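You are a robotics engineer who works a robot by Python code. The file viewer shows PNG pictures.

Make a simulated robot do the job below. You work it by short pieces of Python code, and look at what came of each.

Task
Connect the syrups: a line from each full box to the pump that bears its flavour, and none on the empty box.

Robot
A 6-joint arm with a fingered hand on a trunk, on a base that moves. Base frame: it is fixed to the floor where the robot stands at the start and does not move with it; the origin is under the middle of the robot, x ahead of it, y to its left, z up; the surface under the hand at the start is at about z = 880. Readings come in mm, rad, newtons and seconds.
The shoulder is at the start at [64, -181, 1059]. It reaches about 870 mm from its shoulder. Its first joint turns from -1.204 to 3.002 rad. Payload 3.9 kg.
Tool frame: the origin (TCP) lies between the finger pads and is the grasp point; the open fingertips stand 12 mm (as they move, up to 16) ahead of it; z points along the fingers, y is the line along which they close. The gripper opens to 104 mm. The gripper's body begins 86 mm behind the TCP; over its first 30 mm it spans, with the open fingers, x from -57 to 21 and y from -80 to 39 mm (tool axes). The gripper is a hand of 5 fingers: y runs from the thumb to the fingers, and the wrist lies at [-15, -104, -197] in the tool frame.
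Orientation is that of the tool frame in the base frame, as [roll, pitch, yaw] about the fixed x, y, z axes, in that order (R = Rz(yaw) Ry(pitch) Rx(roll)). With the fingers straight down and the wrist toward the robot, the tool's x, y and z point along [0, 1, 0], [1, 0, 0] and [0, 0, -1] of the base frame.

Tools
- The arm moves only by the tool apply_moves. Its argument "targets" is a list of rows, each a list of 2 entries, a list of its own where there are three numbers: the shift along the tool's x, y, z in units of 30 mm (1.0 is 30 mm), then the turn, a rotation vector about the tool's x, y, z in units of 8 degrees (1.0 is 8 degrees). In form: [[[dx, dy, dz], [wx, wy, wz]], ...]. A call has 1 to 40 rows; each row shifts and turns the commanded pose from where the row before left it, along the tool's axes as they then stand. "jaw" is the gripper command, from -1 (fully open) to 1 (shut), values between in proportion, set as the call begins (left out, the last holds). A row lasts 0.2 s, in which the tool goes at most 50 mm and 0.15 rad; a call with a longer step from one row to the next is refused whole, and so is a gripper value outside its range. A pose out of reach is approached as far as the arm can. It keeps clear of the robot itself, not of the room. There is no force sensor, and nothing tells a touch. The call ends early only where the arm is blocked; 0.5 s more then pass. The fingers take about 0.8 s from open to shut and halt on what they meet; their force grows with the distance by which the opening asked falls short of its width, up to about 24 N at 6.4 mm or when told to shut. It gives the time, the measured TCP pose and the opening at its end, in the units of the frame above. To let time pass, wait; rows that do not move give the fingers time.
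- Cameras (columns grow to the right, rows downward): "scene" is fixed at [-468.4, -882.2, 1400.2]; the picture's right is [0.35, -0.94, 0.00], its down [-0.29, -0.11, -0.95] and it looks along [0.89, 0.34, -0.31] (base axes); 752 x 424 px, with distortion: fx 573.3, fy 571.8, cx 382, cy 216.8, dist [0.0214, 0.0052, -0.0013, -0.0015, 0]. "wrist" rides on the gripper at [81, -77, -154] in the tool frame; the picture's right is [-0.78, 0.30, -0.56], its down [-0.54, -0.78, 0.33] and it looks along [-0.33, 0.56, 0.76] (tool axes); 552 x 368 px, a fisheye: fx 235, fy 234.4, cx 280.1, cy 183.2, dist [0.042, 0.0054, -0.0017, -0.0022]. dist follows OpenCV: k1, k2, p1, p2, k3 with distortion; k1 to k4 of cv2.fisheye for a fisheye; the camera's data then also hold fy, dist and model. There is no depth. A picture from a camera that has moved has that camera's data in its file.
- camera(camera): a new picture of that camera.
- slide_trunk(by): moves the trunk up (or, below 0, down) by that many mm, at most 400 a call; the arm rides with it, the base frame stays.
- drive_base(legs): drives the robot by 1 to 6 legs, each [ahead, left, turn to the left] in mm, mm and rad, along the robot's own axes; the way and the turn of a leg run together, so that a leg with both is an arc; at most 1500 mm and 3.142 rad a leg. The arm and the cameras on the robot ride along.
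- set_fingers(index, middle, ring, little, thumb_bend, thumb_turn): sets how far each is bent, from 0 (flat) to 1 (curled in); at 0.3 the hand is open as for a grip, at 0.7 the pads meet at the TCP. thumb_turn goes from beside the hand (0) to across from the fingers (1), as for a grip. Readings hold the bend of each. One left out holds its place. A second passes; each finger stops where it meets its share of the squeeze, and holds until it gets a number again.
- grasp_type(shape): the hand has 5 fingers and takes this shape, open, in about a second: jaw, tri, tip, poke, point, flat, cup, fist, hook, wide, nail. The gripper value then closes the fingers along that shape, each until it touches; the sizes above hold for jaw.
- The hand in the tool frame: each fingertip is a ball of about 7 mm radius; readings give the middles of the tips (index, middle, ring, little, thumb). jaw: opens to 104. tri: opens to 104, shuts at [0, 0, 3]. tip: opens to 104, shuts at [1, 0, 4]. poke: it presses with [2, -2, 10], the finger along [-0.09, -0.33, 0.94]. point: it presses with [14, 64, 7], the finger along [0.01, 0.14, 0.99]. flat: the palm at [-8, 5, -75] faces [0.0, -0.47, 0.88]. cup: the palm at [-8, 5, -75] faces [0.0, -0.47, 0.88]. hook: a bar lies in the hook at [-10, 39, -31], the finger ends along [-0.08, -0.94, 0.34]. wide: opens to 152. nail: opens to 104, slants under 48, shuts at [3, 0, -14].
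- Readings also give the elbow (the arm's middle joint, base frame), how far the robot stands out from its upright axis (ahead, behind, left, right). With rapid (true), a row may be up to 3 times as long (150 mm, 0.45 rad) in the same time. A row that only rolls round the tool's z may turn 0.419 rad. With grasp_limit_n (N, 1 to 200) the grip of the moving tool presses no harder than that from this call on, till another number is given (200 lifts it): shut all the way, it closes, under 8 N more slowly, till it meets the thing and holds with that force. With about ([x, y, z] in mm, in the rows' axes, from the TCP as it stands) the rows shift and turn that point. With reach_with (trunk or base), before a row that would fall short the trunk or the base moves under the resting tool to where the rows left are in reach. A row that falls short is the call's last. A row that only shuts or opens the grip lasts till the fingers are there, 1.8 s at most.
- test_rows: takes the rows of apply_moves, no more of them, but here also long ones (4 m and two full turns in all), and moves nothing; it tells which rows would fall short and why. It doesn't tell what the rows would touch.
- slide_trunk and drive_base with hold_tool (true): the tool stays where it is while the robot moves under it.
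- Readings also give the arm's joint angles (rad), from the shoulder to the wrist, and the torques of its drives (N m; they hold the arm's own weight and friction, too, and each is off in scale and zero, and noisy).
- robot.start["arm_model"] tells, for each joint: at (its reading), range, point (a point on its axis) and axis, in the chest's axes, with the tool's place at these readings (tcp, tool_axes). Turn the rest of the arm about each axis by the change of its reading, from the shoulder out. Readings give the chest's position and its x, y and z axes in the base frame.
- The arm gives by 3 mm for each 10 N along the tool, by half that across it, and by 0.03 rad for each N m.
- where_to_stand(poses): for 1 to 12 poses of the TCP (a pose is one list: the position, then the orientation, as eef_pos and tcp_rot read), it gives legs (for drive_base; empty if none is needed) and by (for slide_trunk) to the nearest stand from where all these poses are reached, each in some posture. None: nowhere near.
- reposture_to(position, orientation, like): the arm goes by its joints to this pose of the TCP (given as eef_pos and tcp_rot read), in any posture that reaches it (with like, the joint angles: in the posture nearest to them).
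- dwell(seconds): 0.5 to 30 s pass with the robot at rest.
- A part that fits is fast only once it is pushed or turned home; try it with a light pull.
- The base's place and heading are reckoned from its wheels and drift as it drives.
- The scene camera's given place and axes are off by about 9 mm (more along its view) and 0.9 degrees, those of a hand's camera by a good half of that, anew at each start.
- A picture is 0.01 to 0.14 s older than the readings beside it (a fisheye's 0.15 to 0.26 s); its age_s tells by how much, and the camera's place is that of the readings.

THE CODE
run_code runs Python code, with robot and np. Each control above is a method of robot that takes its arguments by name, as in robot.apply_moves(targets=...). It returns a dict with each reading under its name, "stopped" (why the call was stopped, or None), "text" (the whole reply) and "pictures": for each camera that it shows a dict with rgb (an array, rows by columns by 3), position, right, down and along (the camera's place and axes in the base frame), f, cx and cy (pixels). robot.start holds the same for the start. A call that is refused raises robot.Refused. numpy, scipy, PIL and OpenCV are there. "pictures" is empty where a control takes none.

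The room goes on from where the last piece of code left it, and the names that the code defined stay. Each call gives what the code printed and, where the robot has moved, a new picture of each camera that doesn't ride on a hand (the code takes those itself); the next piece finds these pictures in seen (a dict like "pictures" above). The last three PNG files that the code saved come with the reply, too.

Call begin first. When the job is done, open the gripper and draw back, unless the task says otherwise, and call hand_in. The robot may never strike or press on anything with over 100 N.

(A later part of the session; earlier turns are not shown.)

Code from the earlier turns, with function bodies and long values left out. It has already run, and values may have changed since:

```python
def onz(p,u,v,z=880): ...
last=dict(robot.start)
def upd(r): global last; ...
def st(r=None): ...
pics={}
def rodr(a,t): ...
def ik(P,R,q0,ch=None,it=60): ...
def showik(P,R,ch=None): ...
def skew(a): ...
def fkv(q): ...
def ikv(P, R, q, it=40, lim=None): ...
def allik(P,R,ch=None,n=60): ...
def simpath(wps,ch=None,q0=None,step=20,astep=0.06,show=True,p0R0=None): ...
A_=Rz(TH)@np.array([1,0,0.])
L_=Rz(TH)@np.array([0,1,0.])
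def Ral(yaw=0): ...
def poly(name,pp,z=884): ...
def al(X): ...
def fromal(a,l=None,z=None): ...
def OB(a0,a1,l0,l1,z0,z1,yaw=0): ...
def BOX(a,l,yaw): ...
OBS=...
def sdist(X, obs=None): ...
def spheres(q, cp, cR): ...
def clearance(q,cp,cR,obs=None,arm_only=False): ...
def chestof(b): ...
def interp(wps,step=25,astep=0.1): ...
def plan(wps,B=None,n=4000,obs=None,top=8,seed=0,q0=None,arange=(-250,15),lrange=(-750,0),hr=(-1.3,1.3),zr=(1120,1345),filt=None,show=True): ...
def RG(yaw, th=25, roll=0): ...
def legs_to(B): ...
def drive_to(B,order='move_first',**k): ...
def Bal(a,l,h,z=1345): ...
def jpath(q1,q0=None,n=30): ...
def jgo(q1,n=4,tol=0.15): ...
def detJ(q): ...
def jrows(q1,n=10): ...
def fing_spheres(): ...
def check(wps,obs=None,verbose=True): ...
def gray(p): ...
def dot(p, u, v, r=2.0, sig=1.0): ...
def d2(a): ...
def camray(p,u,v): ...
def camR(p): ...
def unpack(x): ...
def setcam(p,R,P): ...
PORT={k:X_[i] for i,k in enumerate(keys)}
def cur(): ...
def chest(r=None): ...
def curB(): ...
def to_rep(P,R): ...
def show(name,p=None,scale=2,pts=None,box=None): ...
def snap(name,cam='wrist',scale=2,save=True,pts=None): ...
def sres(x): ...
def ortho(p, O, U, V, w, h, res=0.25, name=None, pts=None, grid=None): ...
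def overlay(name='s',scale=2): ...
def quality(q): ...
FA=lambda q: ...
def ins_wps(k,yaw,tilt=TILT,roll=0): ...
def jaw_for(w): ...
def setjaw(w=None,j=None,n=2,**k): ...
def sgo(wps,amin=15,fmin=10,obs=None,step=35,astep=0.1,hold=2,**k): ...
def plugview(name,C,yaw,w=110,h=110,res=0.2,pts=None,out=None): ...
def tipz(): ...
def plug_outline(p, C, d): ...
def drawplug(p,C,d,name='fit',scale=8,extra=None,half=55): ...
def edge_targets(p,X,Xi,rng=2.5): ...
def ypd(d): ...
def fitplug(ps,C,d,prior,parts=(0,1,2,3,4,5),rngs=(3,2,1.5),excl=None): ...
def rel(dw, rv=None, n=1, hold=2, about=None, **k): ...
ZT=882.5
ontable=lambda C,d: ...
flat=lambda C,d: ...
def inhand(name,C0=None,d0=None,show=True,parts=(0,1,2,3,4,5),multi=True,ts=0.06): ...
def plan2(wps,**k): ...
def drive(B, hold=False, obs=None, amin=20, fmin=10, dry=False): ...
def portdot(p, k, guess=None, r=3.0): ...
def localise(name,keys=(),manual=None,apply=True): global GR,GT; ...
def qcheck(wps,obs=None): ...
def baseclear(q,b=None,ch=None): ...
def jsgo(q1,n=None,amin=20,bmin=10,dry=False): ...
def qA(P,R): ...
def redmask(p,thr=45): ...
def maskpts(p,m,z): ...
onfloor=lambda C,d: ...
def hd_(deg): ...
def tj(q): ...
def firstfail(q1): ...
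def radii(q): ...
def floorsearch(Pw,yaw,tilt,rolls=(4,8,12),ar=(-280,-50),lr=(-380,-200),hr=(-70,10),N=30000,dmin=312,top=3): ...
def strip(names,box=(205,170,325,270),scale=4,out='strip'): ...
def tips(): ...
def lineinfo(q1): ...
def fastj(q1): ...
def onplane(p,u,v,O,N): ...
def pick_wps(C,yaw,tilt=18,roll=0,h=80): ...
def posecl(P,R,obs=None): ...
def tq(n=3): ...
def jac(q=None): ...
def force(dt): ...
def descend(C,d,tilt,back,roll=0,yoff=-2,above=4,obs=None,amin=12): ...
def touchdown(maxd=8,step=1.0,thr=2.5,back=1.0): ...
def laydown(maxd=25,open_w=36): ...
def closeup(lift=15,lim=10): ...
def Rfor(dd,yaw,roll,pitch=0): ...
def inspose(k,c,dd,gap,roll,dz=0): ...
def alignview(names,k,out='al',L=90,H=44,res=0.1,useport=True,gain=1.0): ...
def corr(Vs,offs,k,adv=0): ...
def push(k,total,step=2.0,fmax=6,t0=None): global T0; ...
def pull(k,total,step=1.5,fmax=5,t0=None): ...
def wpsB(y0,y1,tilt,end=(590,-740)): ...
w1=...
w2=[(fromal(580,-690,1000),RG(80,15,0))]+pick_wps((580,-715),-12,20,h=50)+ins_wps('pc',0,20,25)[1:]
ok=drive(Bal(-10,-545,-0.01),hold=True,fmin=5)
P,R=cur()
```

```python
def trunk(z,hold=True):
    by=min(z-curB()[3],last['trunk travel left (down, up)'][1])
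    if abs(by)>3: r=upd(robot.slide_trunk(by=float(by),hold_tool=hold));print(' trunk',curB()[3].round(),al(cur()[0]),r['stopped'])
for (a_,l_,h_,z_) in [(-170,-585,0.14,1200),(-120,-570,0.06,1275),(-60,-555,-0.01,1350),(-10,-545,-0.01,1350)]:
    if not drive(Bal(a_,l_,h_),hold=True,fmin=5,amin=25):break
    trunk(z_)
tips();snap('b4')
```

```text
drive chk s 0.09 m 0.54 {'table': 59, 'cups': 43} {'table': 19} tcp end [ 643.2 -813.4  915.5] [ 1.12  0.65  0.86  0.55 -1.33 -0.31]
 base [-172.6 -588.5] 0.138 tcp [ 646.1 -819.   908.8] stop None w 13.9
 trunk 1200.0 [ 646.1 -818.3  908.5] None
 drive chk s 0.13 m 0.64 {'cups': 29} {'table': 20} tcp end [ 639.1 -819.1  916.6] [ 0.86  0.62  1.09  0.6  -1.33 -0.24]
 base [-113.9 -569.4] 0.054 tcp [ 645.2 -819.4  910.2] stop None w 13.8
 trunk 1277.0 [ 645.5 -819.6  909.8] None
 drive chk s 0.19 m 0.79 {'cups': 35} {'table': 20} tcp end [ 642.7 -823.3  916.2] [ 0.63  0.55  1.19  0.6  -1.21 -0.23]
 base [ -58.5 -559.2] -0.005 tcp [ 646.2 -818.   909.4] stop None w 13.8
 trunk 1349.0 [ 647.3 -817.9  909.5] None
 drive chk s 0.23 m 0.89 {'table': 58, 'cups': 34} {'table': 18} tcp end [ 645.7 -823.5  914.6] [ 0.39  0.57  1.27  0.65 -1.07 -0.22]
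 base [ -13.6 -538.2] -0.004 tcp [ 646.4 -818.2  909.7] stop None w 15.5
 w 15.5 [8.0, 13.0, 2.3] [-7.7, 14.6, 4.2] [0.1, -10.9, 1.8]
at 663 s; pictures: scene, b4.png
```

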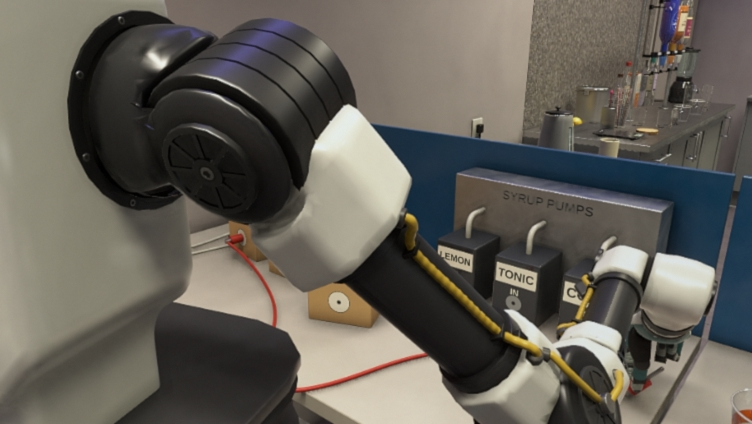

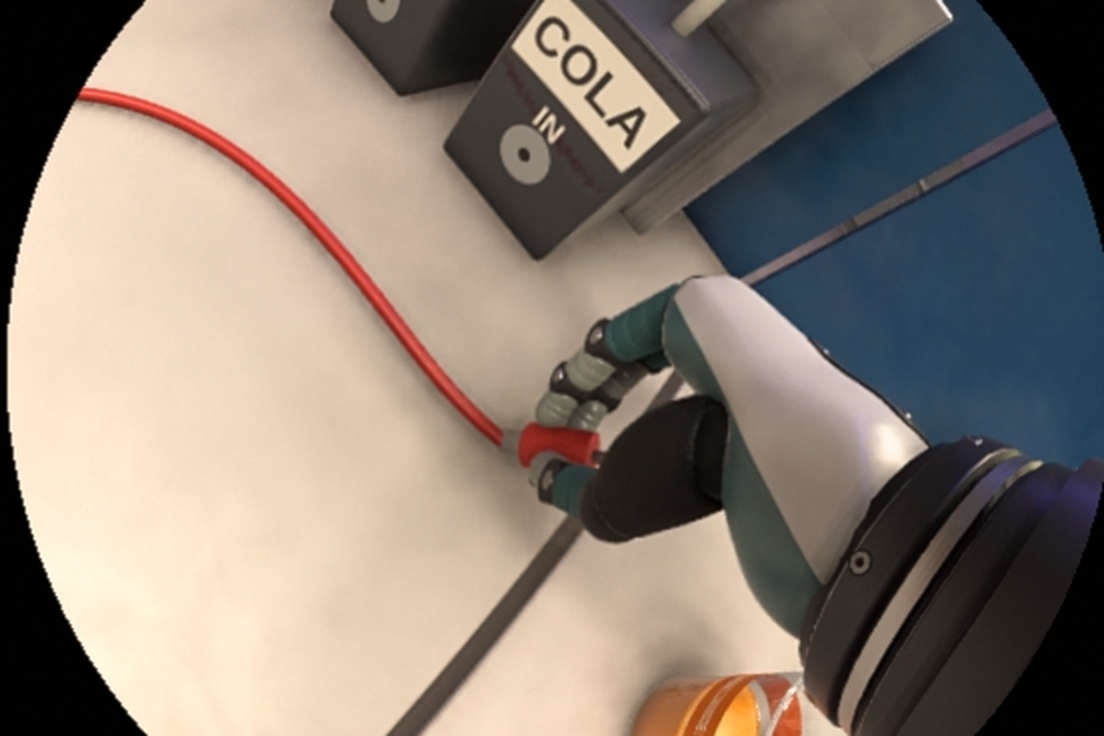

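```python
ok=sgo([(fromal(632,-795,914),RG(135,8,0)),(fromal(612,-765,912),RG(166,14,0))],fmin=5,step=12,astep=0.07)
if ok:
    snap('b4',save=False)
    laydown()
    rel([0,0,40],n=3)
    snap('b5')
```

```text
IK FAIL at [ 616.  -771.   912.4] [ 0.91  0.52  0.    0.51  0.98 -1.55 -1.31]
 chk ok False s 0.05 m 0.47 arm {'table': 55, 'pumps': 35, 'cups': 38} fing {'table': 13} [ 0.91  0.53  0.51  0.99 -1.51 -1.28]
NOT MOVED
at 663 s; pictures: none, as the robot has not moved
```

```python
for pos,yw,tl in [((585,-740),165,8),((590,-750),160,5),((575,-730),168,10)]:
    check([(fromal(620,-785,914),RG(135,4,0)),(fromal(*pos,912),RG(yw,tl,0))])
ok=sgo([(fromal(620,-785,914),RG(135,4,0)),(fromal(583,-742,912),RG(165,8,0))],fmin=5,step=12,astep=0.07)
if ok:
    snap('b4',save=True)
    laydown()
    rel([0,0,40],n=3)
    snap('b5')
```

```text
chk ok True s 0.23 m 0.42 arm {'table': 57, 'pumps': 48, 'cups': 41} fing {'table': 13} [ 0.59  0.54  1.07  1.09 -1.59 -1.13]
 chk ok True s 0.25 m 0.51 arm {'table': 58, 'pumps': 49, 'cups': 41} fing {'table': 13} [ 0.51  0.57  1.17  1.1  -1.5  -1.05]
 chk ok True s 0.22 m 0.36 arm {'table': 56, 'pumps': 48, 'cups': 41} fing {'table': 13} [ 0.6   0.52  1.07  1.09 -1.64 -1.15]
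 chk ok True s 0.23 m 0.42 arm {'table': 57, 'pumps': 49, 'cups': 41} fing {'table': 13} [ 0.58  0.54  1.08  1.1  -1.59 -1.13]
 at [ 585.1 -742.5  910.1] err [ 2.1 -0.5 -1.9] rot err deg [ 0.1  0.2 -0.1] w 15.5
  down 1.5 F [-0.   0.5  2.3] z 899.6
 jaw w 24.8 [9.0, 19.8, 3.8] [-8.8, 20.0, 3.9] [-0.1, -20.1, 3.9]
 jaw w 36.2 [8.9, 25.6, 3.4] [-9.4, 25.3, 4.7] [0.1, -25.8, 2.9]
at 676 s; pictures: scene, b4.png, b5.png
```

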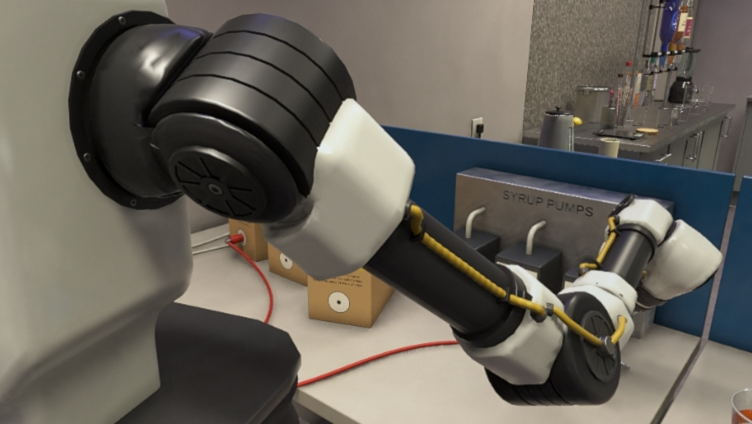

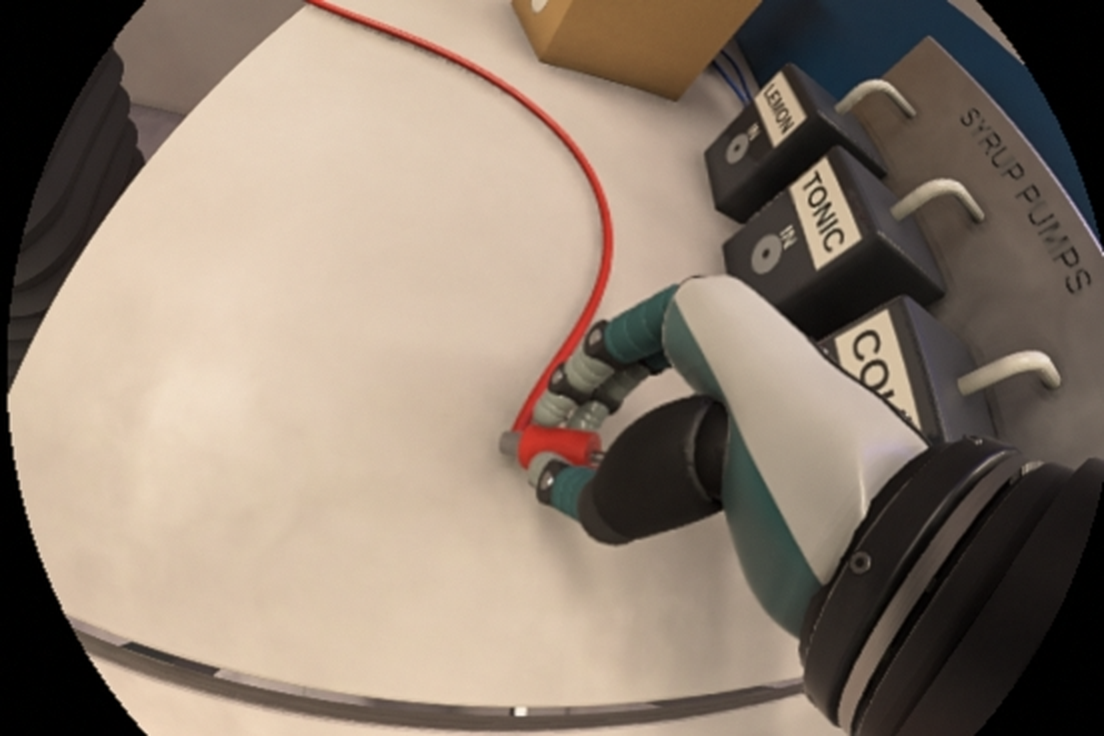

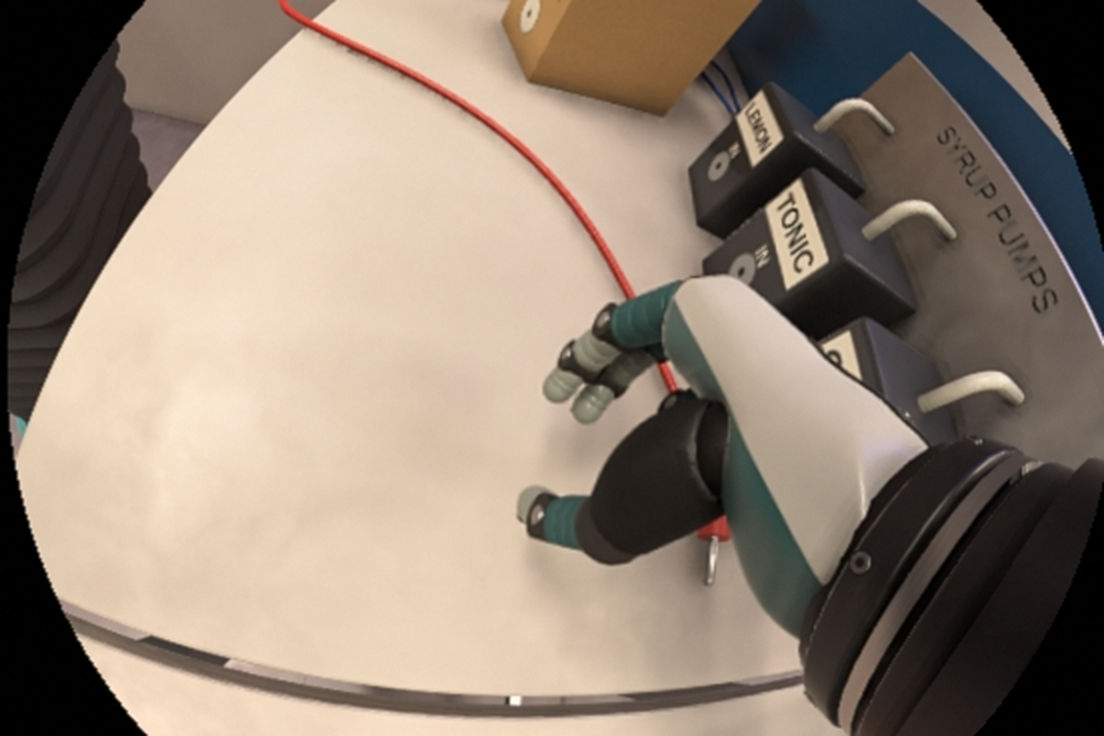

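```python
ok=sgo([(fromal(590,-740,1000),RG(130,5,0)),(fromal(620,-760,990),RG(85,5,0))])
snap('b6');p=pics['b6']
u,X,sc=portdot(p,'pc');print(al(X-PORT['pc']),sc)
ortho('b6',fromal(600,-650,888),-L_,-A_,600,500,0.6,name='o',grid=50);
```

```text
chk ok True s 0.24 m 0.37 arm {} fing {'table': 38} [ 0.31  0.48  1.68  0.28 -1.36  0.47]
 at [ 619.6 -759.9  989.1] err [-0.4  0.1 -0.9] rot err deg [ 0.2 -0.3 -0. ] w 36.2
[ 0.  -7.   2.8] 0.6227839589118958
at 680 s; pictures: scene, b6.png, o.png
```

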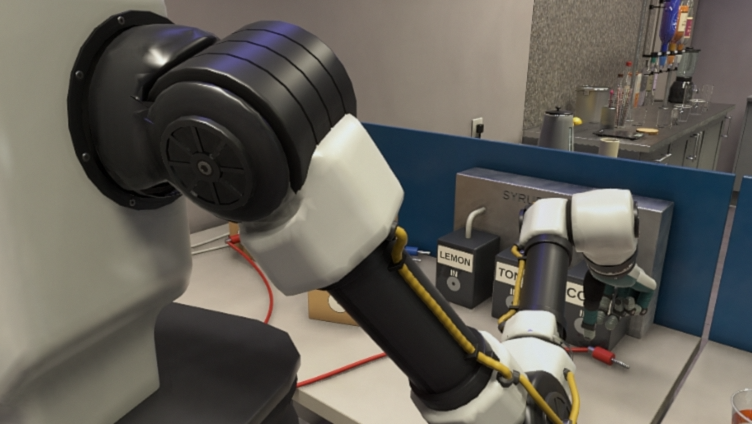

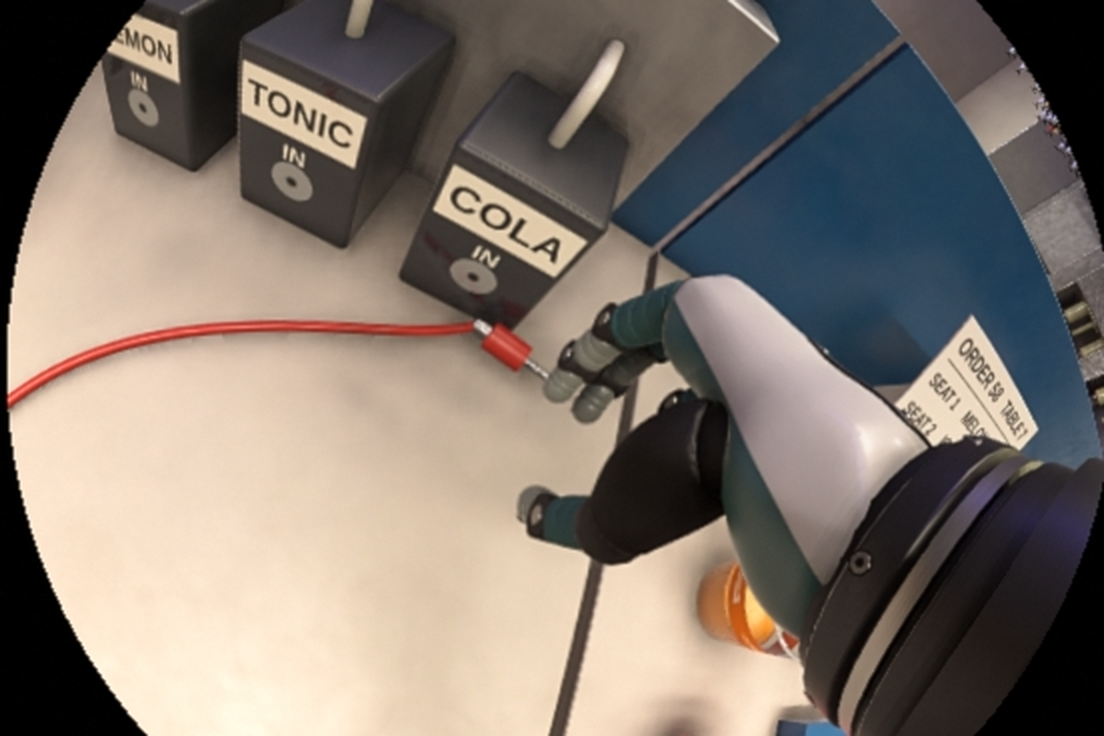

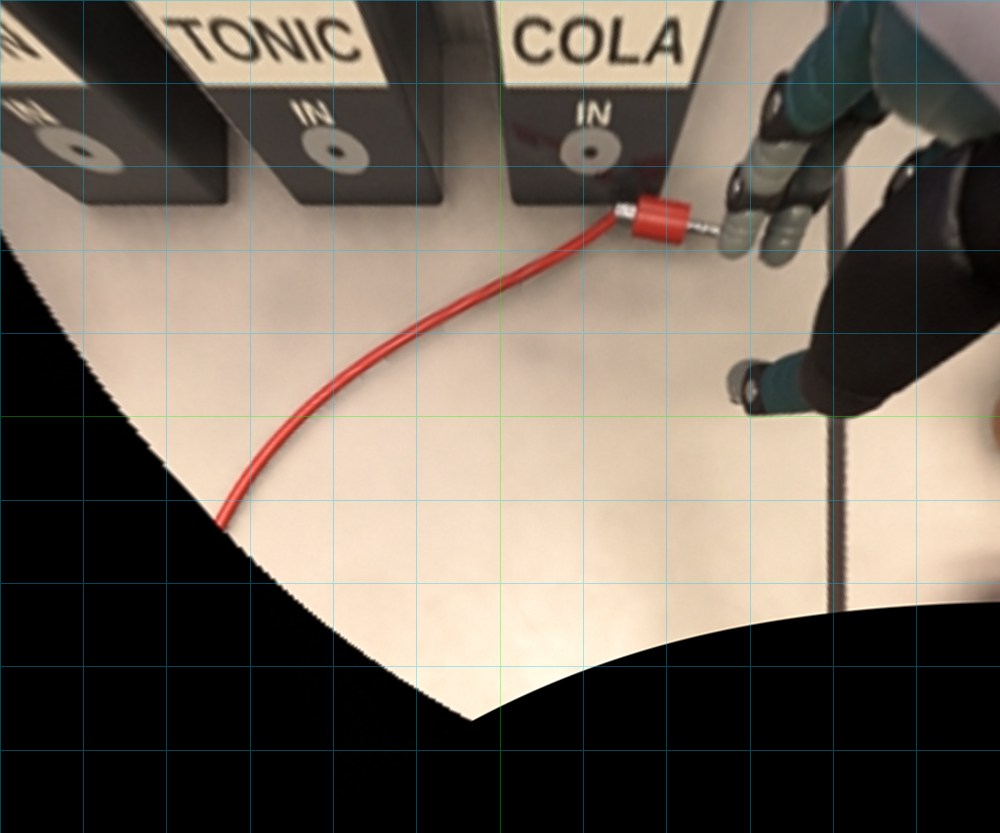

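```python
localise('b6',['pl','pt','pc'],manual={'PLbr':(193,170)})
p=pics['b6']
C=onz(p,*d2((507,347)),892.5);tp=onz(p,*d2((546,376)),892.5);d=(tp-C)/np.linalg.norm(tp-C)
C,d,e=fitplug(['b6'],C,d,ontable);print(al(C),ypd(d),e)
yw=ypd(d)[0]+180
Cp=C+d*33
setjaw(22)
for tilt in (5,10,15): print(tilt,*posecl(np.r_[Cp[:2],896],RG(yw,tilt,0)))
ok=sgo([(np.r_[Cp[:2],935]-A_*6-L_*5,RG(yw,10,0))],fmin=5)
snap('b7')
C,d,e=fitplug(['b7'],C,d,ontable);print(al(C),ypd(d),e)
```

```text
pl sc 0.67 off [  0.  -11.7   5.8]
   pt sc 0.66 off [ 0.  -9.   4.4]
   pc sc 0.62 off [ 0.  -7.   2.8]
 localise base shift [-2.9  0.7 -1. ] yaw 0.49 tcp shift [-1.   6.2 -1. ] res px [[0.2, 0.1], [-0.2, -0.0], [-0.0, -0.1], [0.6, 0.6]]
[ 713.5 -738.2  892.4] (-99.1, 0.1) 0.36
 jaw w 19.3 [8.7, 18.3, 3.6] [-8.7, 16.6, 3.9] [-0.1, -18.0, 3.2]
5 s 0.25 m 0.76 {'table': 38, 'pumps': 20} {'table': 0, 'pumps': 20, 'apron': 33} [ 0.64  0.36  0.88  0.17 -0.91  0.34]
10 s 0.25 m 0.79 {'table': 36, 'pumps': 26} {'table': -1, 'pumps': 20, 'apron': 32} [ 0.62  0.39  0.9   0.29 -0.89  0.32]
15 s 0.24 m 0.82 {'table': 33, 'pumps': 31} {'table': -2, 'pumps': 20, 'apron': 31} [ 0.61  0.42  0.9   0.42 -0.87  0.29]
 chk ok True s 0.31 m 0.65 arm {'pumps': 28} fing {'table': 37, 'pumps': 22} [ 0.57  0.43  1.1   0.31 -1.04  0.37]
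 at [ 702.1 -774.7  937.1] err [-0.2  1.1  2.1] rot err deg [0.  0.3 0.1] w 19.9
[ 712.8 -738.7  892.2] (-98.6, -0.1) 0.25
at 683 s; pictures: scene, b7.png
```

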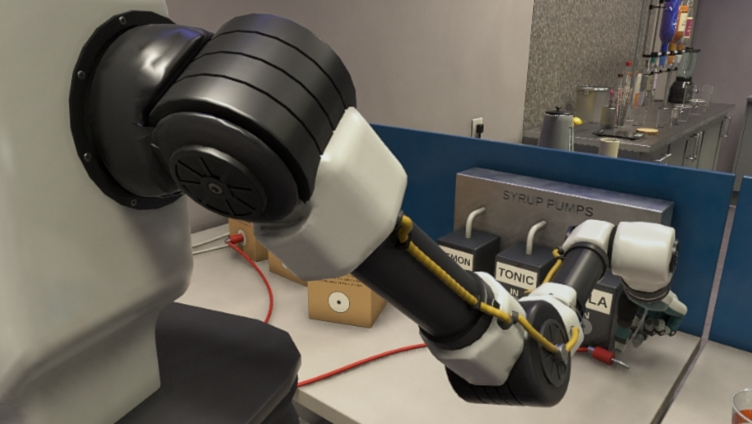

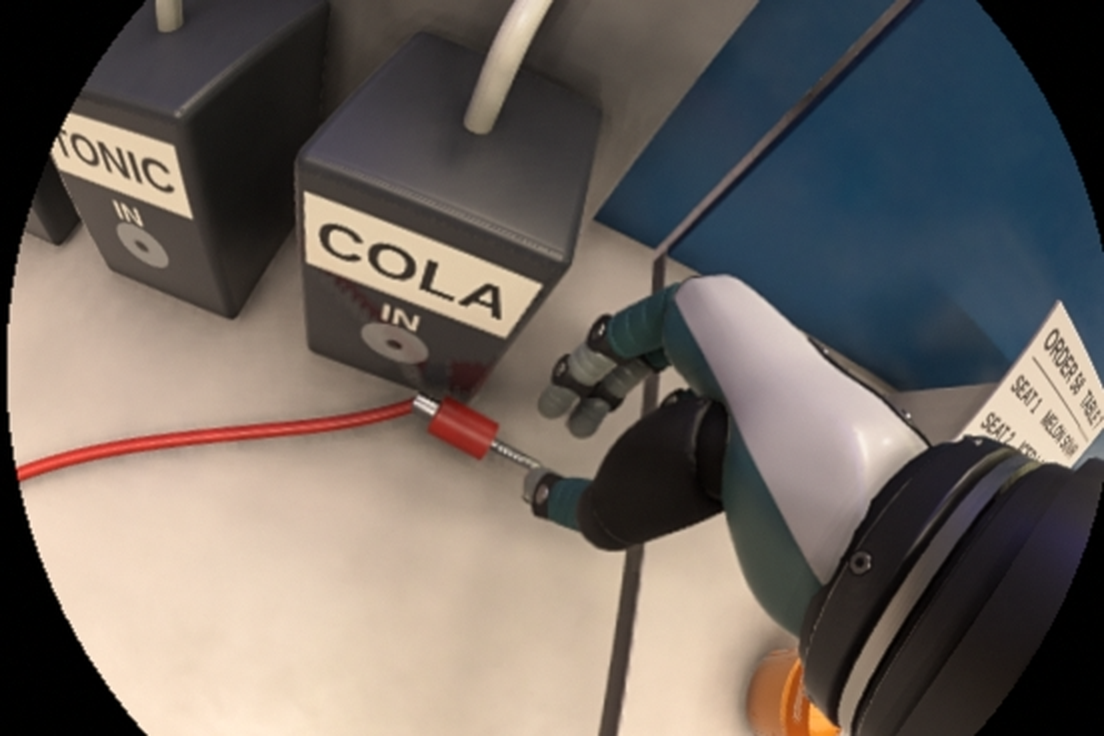

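```python
if descend(C+d*32.5,-d,7,0,yoff=-1.0):
    touchdown(maxd=8,thr=2.0,back=1.5)
    snap('b8',save=False)
    setjaw(10,n=2,grasp_limit_n=7); setjaw(j=1,n=4,grasp_limit_n=7)
    snap('b9');tips()
```

```text
chk ok True s 0.26 m 0.78 arm {'table': 43, 'pumps': 22, 'tubes': 57, 'plate': 50} fing {'table': 1, 'pumps': 20, 'apron': 35} [ 0.63  0.37  0.91  0.22 -0.92  0.32]
 at [ 710.9 -772.5  897.6] err [ 1.9 -1.5 -0.8] rot err deg [-0.1 -0.3  0.1] w 19.9
  down 1.0 F [-0.3 -0.2  0.3] z 897.2
  down 2.0 F [-0.2 -0.   0.3] z 895.4
  down 3.0 F [ 0.1  0.1 -0.3] z 895.3
  down 4.0 F [-0.3 -0.   0.3] z 894.3
  down 5.0 F [-0.4 -0.2  0.9] z 893.6
  down 6.0 F [-0.8  0.6  3.3] z 893.7
 jaw w 11.3 [7.7, 10.1, 3.6] [-8.1, 10.3, 3.3] [0.0, -8.3, 1.3]
 jaw w 9.5 [7.3, 9.5, 3.3] [-8.4, 10.0, 2.9] [0.0, -7.7, 2.6]
 w 9.5 [7.3, 9.5, 3.3] [-8.4, 10.0, 2.9] [0.0, -7.7, 2.6]
at 696 s; pictures: scene, b9.png
```

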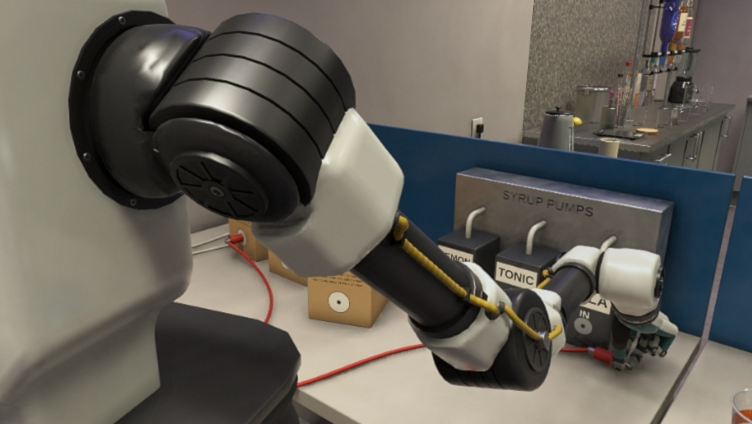

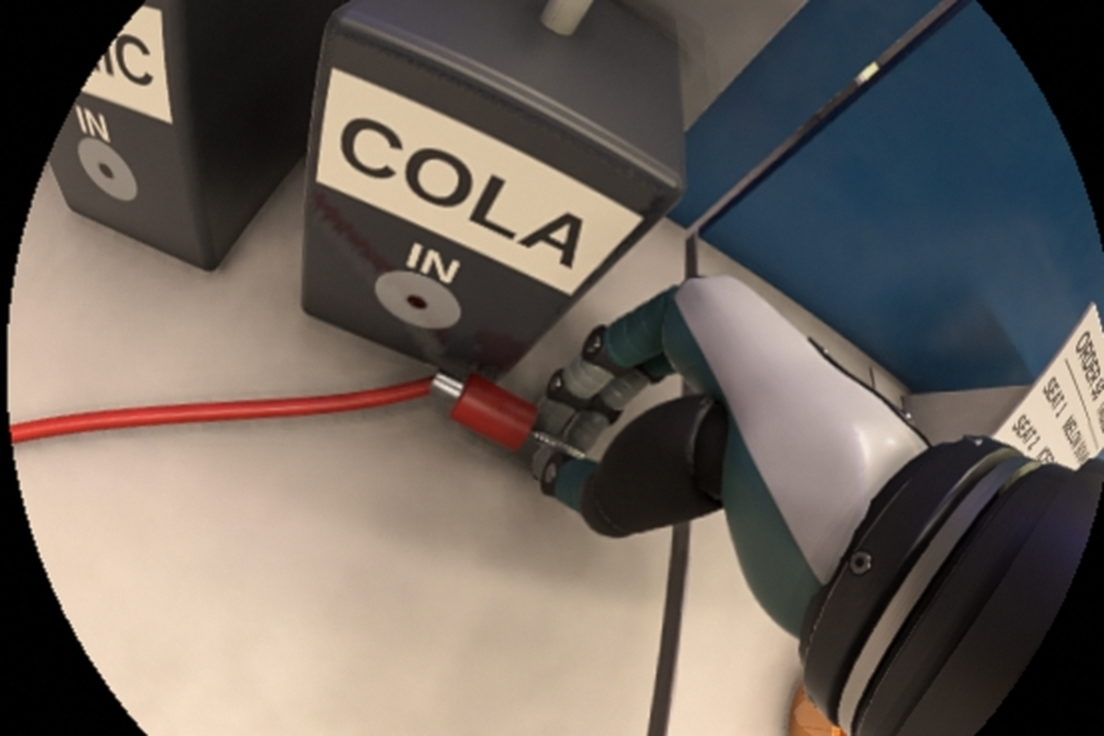

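```python
for pos in [(620,-815)]:
  for yw in (-30,-45,-60,-75):
    for roll in (0,10):
      print(pos,yw,roll);plan2(pick_wps(pos,yw,20,roll,h=50),arange=(-200,15),lrange=(-750,-100),hr=(-1.3,0.3),top=1,n=2000)
for pos,yw in [((640,-830),120),((640,-830),135),((630,-830),150)]:
    print(pos,yw,*posecl(fromal(*pos,898),RG(yw,5,0)))
```

```text
(620, -815) -30 0
a,l [  15.  -299.2] h -0.22 z 1242 | sc 1.24 s 0.21 m 0.37 cl 80 [ 0.9   0.41  0.82 -0.45 -1.64  1.96] [ 0.89  0.41  0.8  -0.45 -1.62  1.98]
(620, -815) -30 10
a,l [  11.8 -361.9] h -0.19 z 1306 | sc 1.31 s 0.23 m 0.38 cl 102 [ 0.74  0.37  0.93 -0.29 -1.63  2.11] [ 0.74  0.36  0.9  -0.29 -1.6   2.12]
(620, -815) -45 0
a,l [  15.  -343.3] h 0.01 z 1307 | sc 0.82 s 0.14 m 0.24 cl 50 [ 0.71  0.56  0.77 -0.28 -1.77  2.35] [ 0.71  0.55  0.74 -0.29 -1.74  2.37]
(620, -815) -45 10
a,l [  15.  -282.1] h -0.06 z 1264 | sc 0.96 s 0.16 m 0.28 cl 78 [ 0.78  0.66  0.83 -0.1  -1.73  2.26] [ 0.77  0.65  0.81 -0.1  -1.7   2.27]
(620, -815) -60 0
a,l [  15.  -230.4] h 0.03 z 1126 | sc 0.48 s 0.09 m 0.14 cl 25 [ 1.29  0.83  0.47 -0.42 -1.87  2.19] [ 1.26  0.83  0.47 -0.4  -1.86  2.21]
(620, -815) -60 10
a,l [  15.  -342.8] h 0.20 z 1345 | sc 0.68 s 0.13 m 0.20 cl 56 [ 0.38  0.84  0.93  0.29 -1.81  2.79] [ 0.39  0.82  0.9   0.27 -1.78  2.78]
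(620, -815) -75 0
none
(620, -815) -75 10
a,l [  15.  -267.1] h -0.01 z 1163 | sc 0.32 s 0.05 m 0.10 cl 38 [ 1.29  0.73  0.41 -0.29 -1.91  2.56] [ 1.28  0.72  0.41 -0.28 -1.89  2.57]
(640, -830) 120 s 0.24 m 0.91 {'cups': 9} {'table': 2, 'apron': 36} [ 0.46  0.65  1.08  0.97 -1.09 -0.54]
(640, -830) 135 s 0.15 m 0.78 {'cups': 4} {'table': 2, 'apron': 36} [ 0.63  0.64  0.83  1.07 -1.23 -0.94]
(630, -830) 150 s 0.00 m 0.33 {'cups': 1} {'table': 2, 'apron': 36} [ 0.93  0.61  0.36  1.02 -1.33 -1.4 ]
at 696 s; pictures: none, as the robot has not moved
```

```python
cp,cR=chest()
for pos,yw,tl in [((625,-815),135,5),((625,-815),135,-8)]:
    q=qA(fromal(*pos,898),RG(yw,tl,0));S,rad=spheres(q[None],cp[None],cR[None]);dcs=sdist(S)['cups'][0]-rad
    print([(al(s).round().tolist(),int(r),int(x)) for s,r,x in zip(S[0],rad,dcs) if x<60])
# cups from two earlier views
for nm,pts in (('b3',[(800,205),(893,292),(785,160),(890,215)]),('w_a',[(750,715),(775,670)]),('b6',[(725,625)])):
    print(nm,[al(onz(pics[nm],*d2(x),ZT)).round().tolist() for x in pts])
ortho('b3',fromal(600,-1000,975),-L_,-A_,500,500,0.7,name='o',grid=50);
```

```text
[([434.0, -878.0, 1106.0], 58, 49), ([503.0, -894.0, 1100.0], 58, 36), ([574.0, -912.0, 1093.0], 58, 26), ([574.0, -911.0, 1093.0], 58, 26), ([594.0, -886.0, 1053.0], 45, 13), ([616.0, -863.0, 1014.0], 42, 20), ([639.0, -836.0, 986.0], 42, 46), ([605.0, -844.0, 968.0], 24, 56)]
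[([328.0, -857.0, 1092.0], 58, 49), ([399.0, -865.0, 1093.0], 58, 44), ([470.0, -872.0, 1094.0], 58, 41), ([542.0, -880.0, 1096.0], 58, 38), ([543.0, -880.0, 1095.0], 58, 38), ([569.0, -861.0, 1056.0], 45, 33), ([597.0, -844.0, 1017.0], 42, 39)]
b3 [[583.0, -966.0, 882.0], [438.0, -954.0, 882.0], [614.0, -1050.0, 882.0], [427.0, -1163.0, 882.0]]
w_a [[418.0, -985.0, 882.0], [474.0, -1022.0, 882.0]]
b6 [[579.0, -982.0, 882.0]]
at 696 s; pictures: o.png
```

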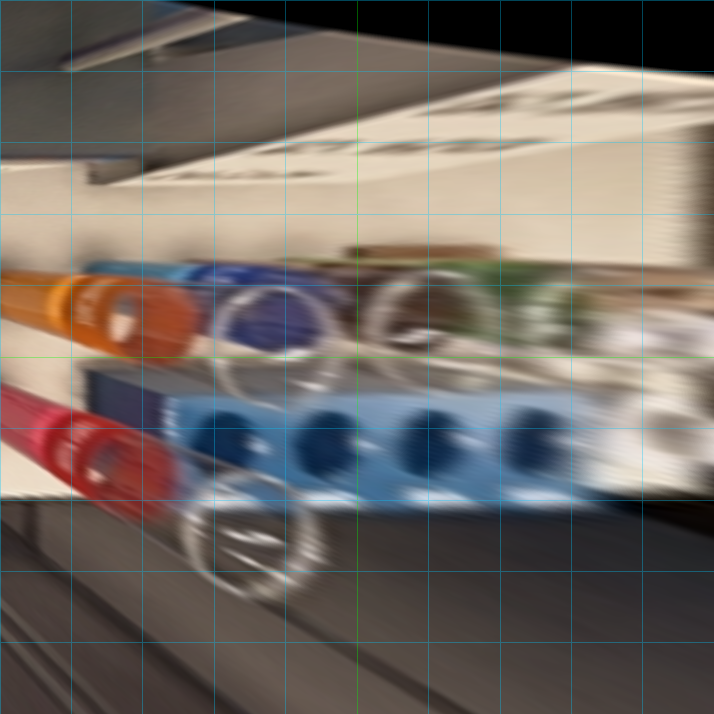

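```python
OBS['cups']=(np.array([545.,-1220.,940.]),np.array([205.,282.,58.]),0)
rel([0,0,4],n=2)
z=cur()[0][2]
ok=sgo([(fromal(665,-782,z),RG(83,7,0)),(fromal(590,-800,z),RG(92,6,0)),(fromal(560,-815,z),RG(100,6,0))],fmin=0,step=12,astep=0.07)
snap('b8')
ok=ok and sgo([(fromal(590,-826,z),RG(118,5,0)),(fromal(622,-822,z),RG(136,4,0))],fmin=0,step=10,astep=0.07)
snap('b9');tips()
```

```text
chk ok True s 0.26 m 0.78 arm {'table': 39, 'pumps': 21, 'tubes': 57, 'plate': 51, 'cups': 49} fing {'table': 0, 'pumps': 23, 'apron': 34} [-0.02  0.72  1.66  0.66 -0.96  0.27]
 at [ 561.2 -812.2  895.8] err [ 1.2  2.8 -1.1] rot err deg [ 0.1  0.1 -0.2] w 5.6
 chk ok True s 0.22 m 0.78 arm {'table': 41, 'cups': 30} fing {'table': -1, 'apron': 32} [ 0.48  0.67  1.07  1.09 -1.22 -0.83]
NOT MOVED
 w 5.6 [8.3, 7.8, 3.0] [-7.4, 10.0, 4.2] [0.0, -7.7, 2.6]
at 700 s; pictures: scene, b8.png, b9.png
```

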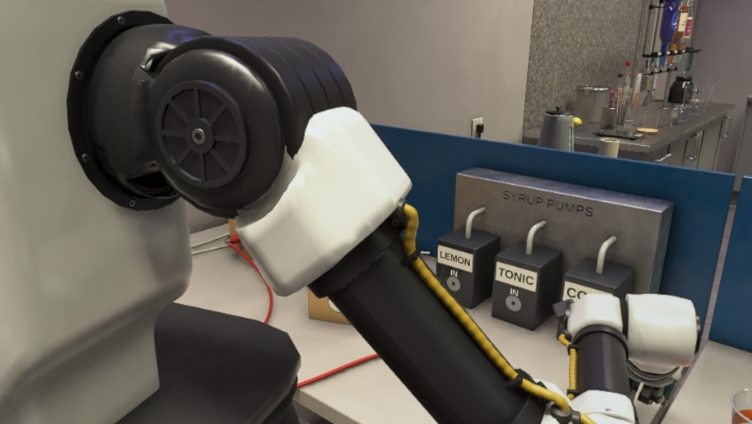

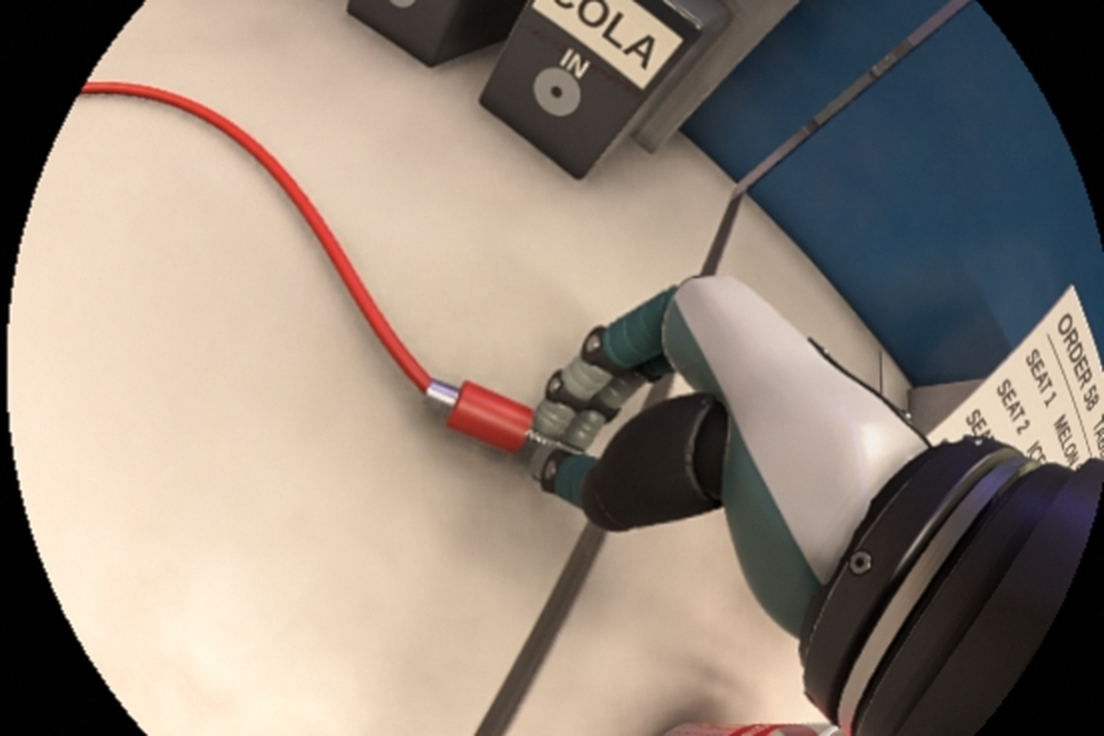

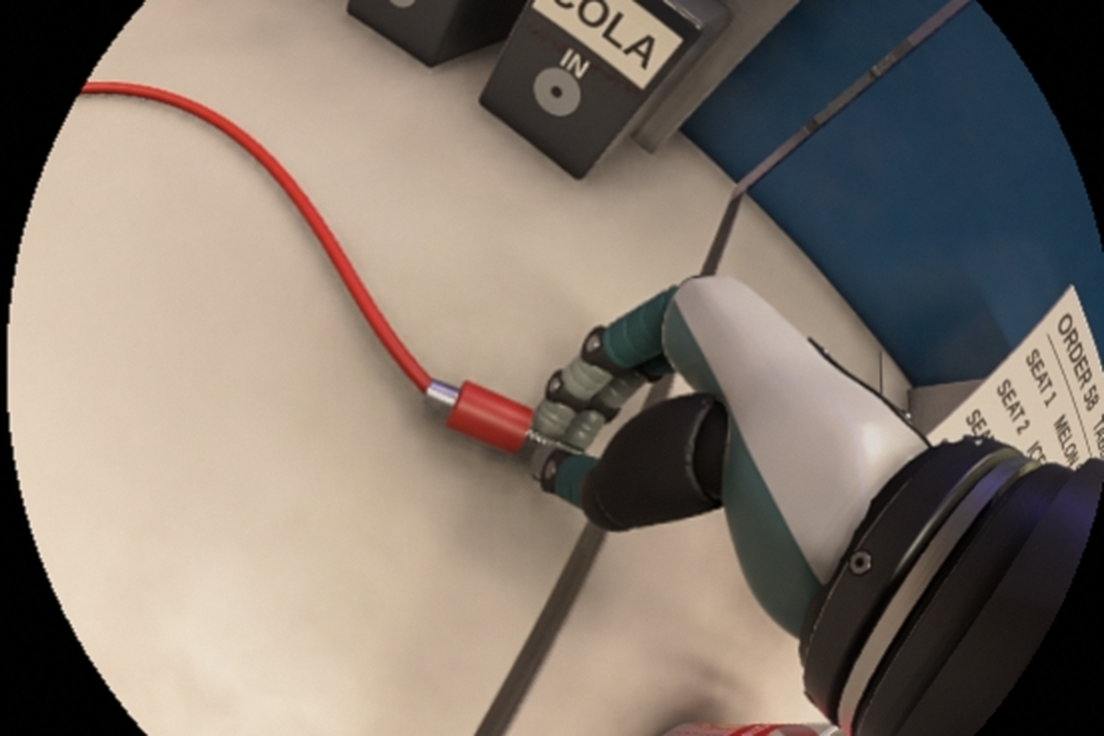

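```python
OBS['cups']=(np.array([545.,-1220.,933.]),np.array([205.,282.,51.]),0)
z=898.5
ok=sgo([(fromal(605,-835,z),RG(115,5,0)),(fromal(655,-836,z),RG(133,4,0))],fmin=-2,step=10,astep=0.07)
snap('b8')
if ok:
    rel([0,0,-3.5],n=2)
    setjaw(12,n=4)
    snap('b9')
```

```text
chk ok True s 0.13 m 0.71 arm {'table': 41, 'cups': 25} fing {'table': -1, 'apron': 32} [ 0.7   0.63  0.75  1.02 -1.2  -0.95]
 at [ 654.4 -836.3  901. ] err [-0.6 -0.3  2.5] rot err deg [-0.2 -0.4  0.3] w 5.7
 jaw w 13.7 [7.7, 13.4, 2.9] [-8.7, 12.3, 3.8] [0.0, -13.1, 3.0]
at 707 s; pictures: scene, b8.png, b9.png
```

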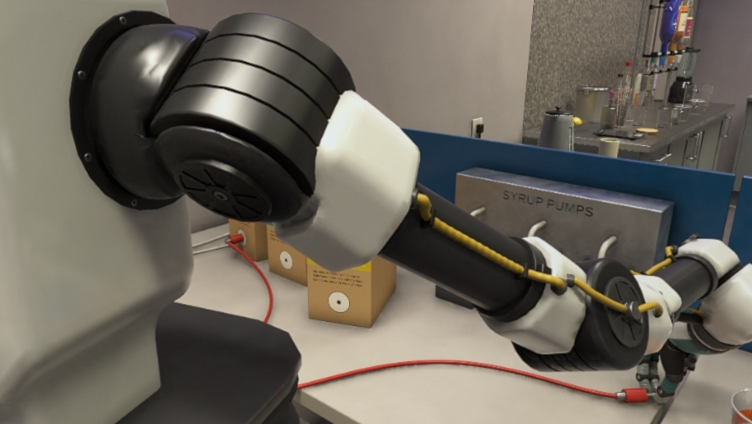

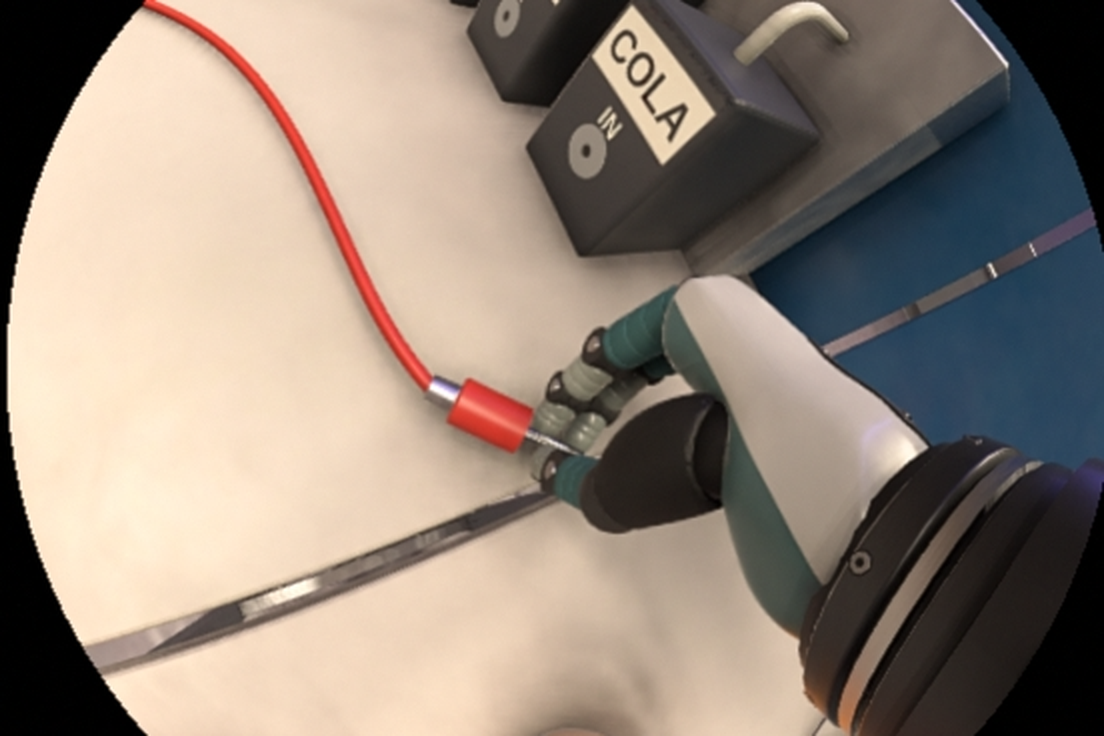

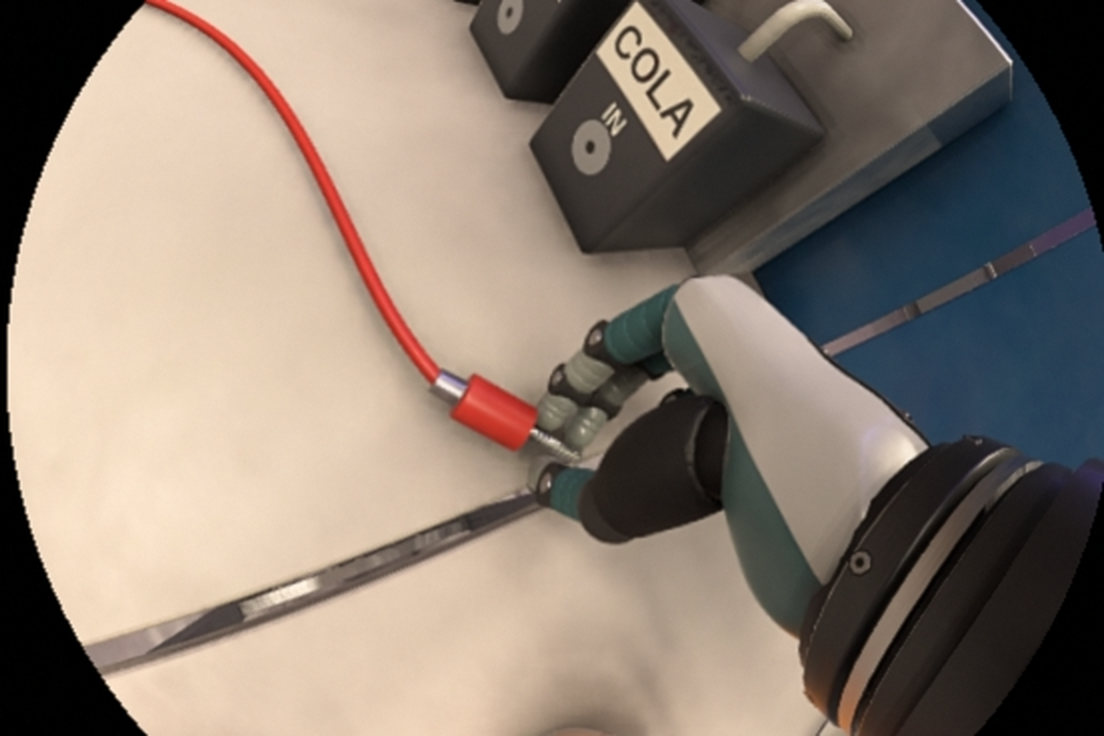

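```python
setjaw(28,n=5)
snap('b9')
upd(robot.dwell(seconds=1.5))
snap('b10')
```

```text
jaw w 30.8 [7.6, 21.6, 3.2] [-8.7, 20.6, 4.1] [0.6, -21.8, 2.9]
at 710 s; pictures: scene, b9.png, b10.png
```

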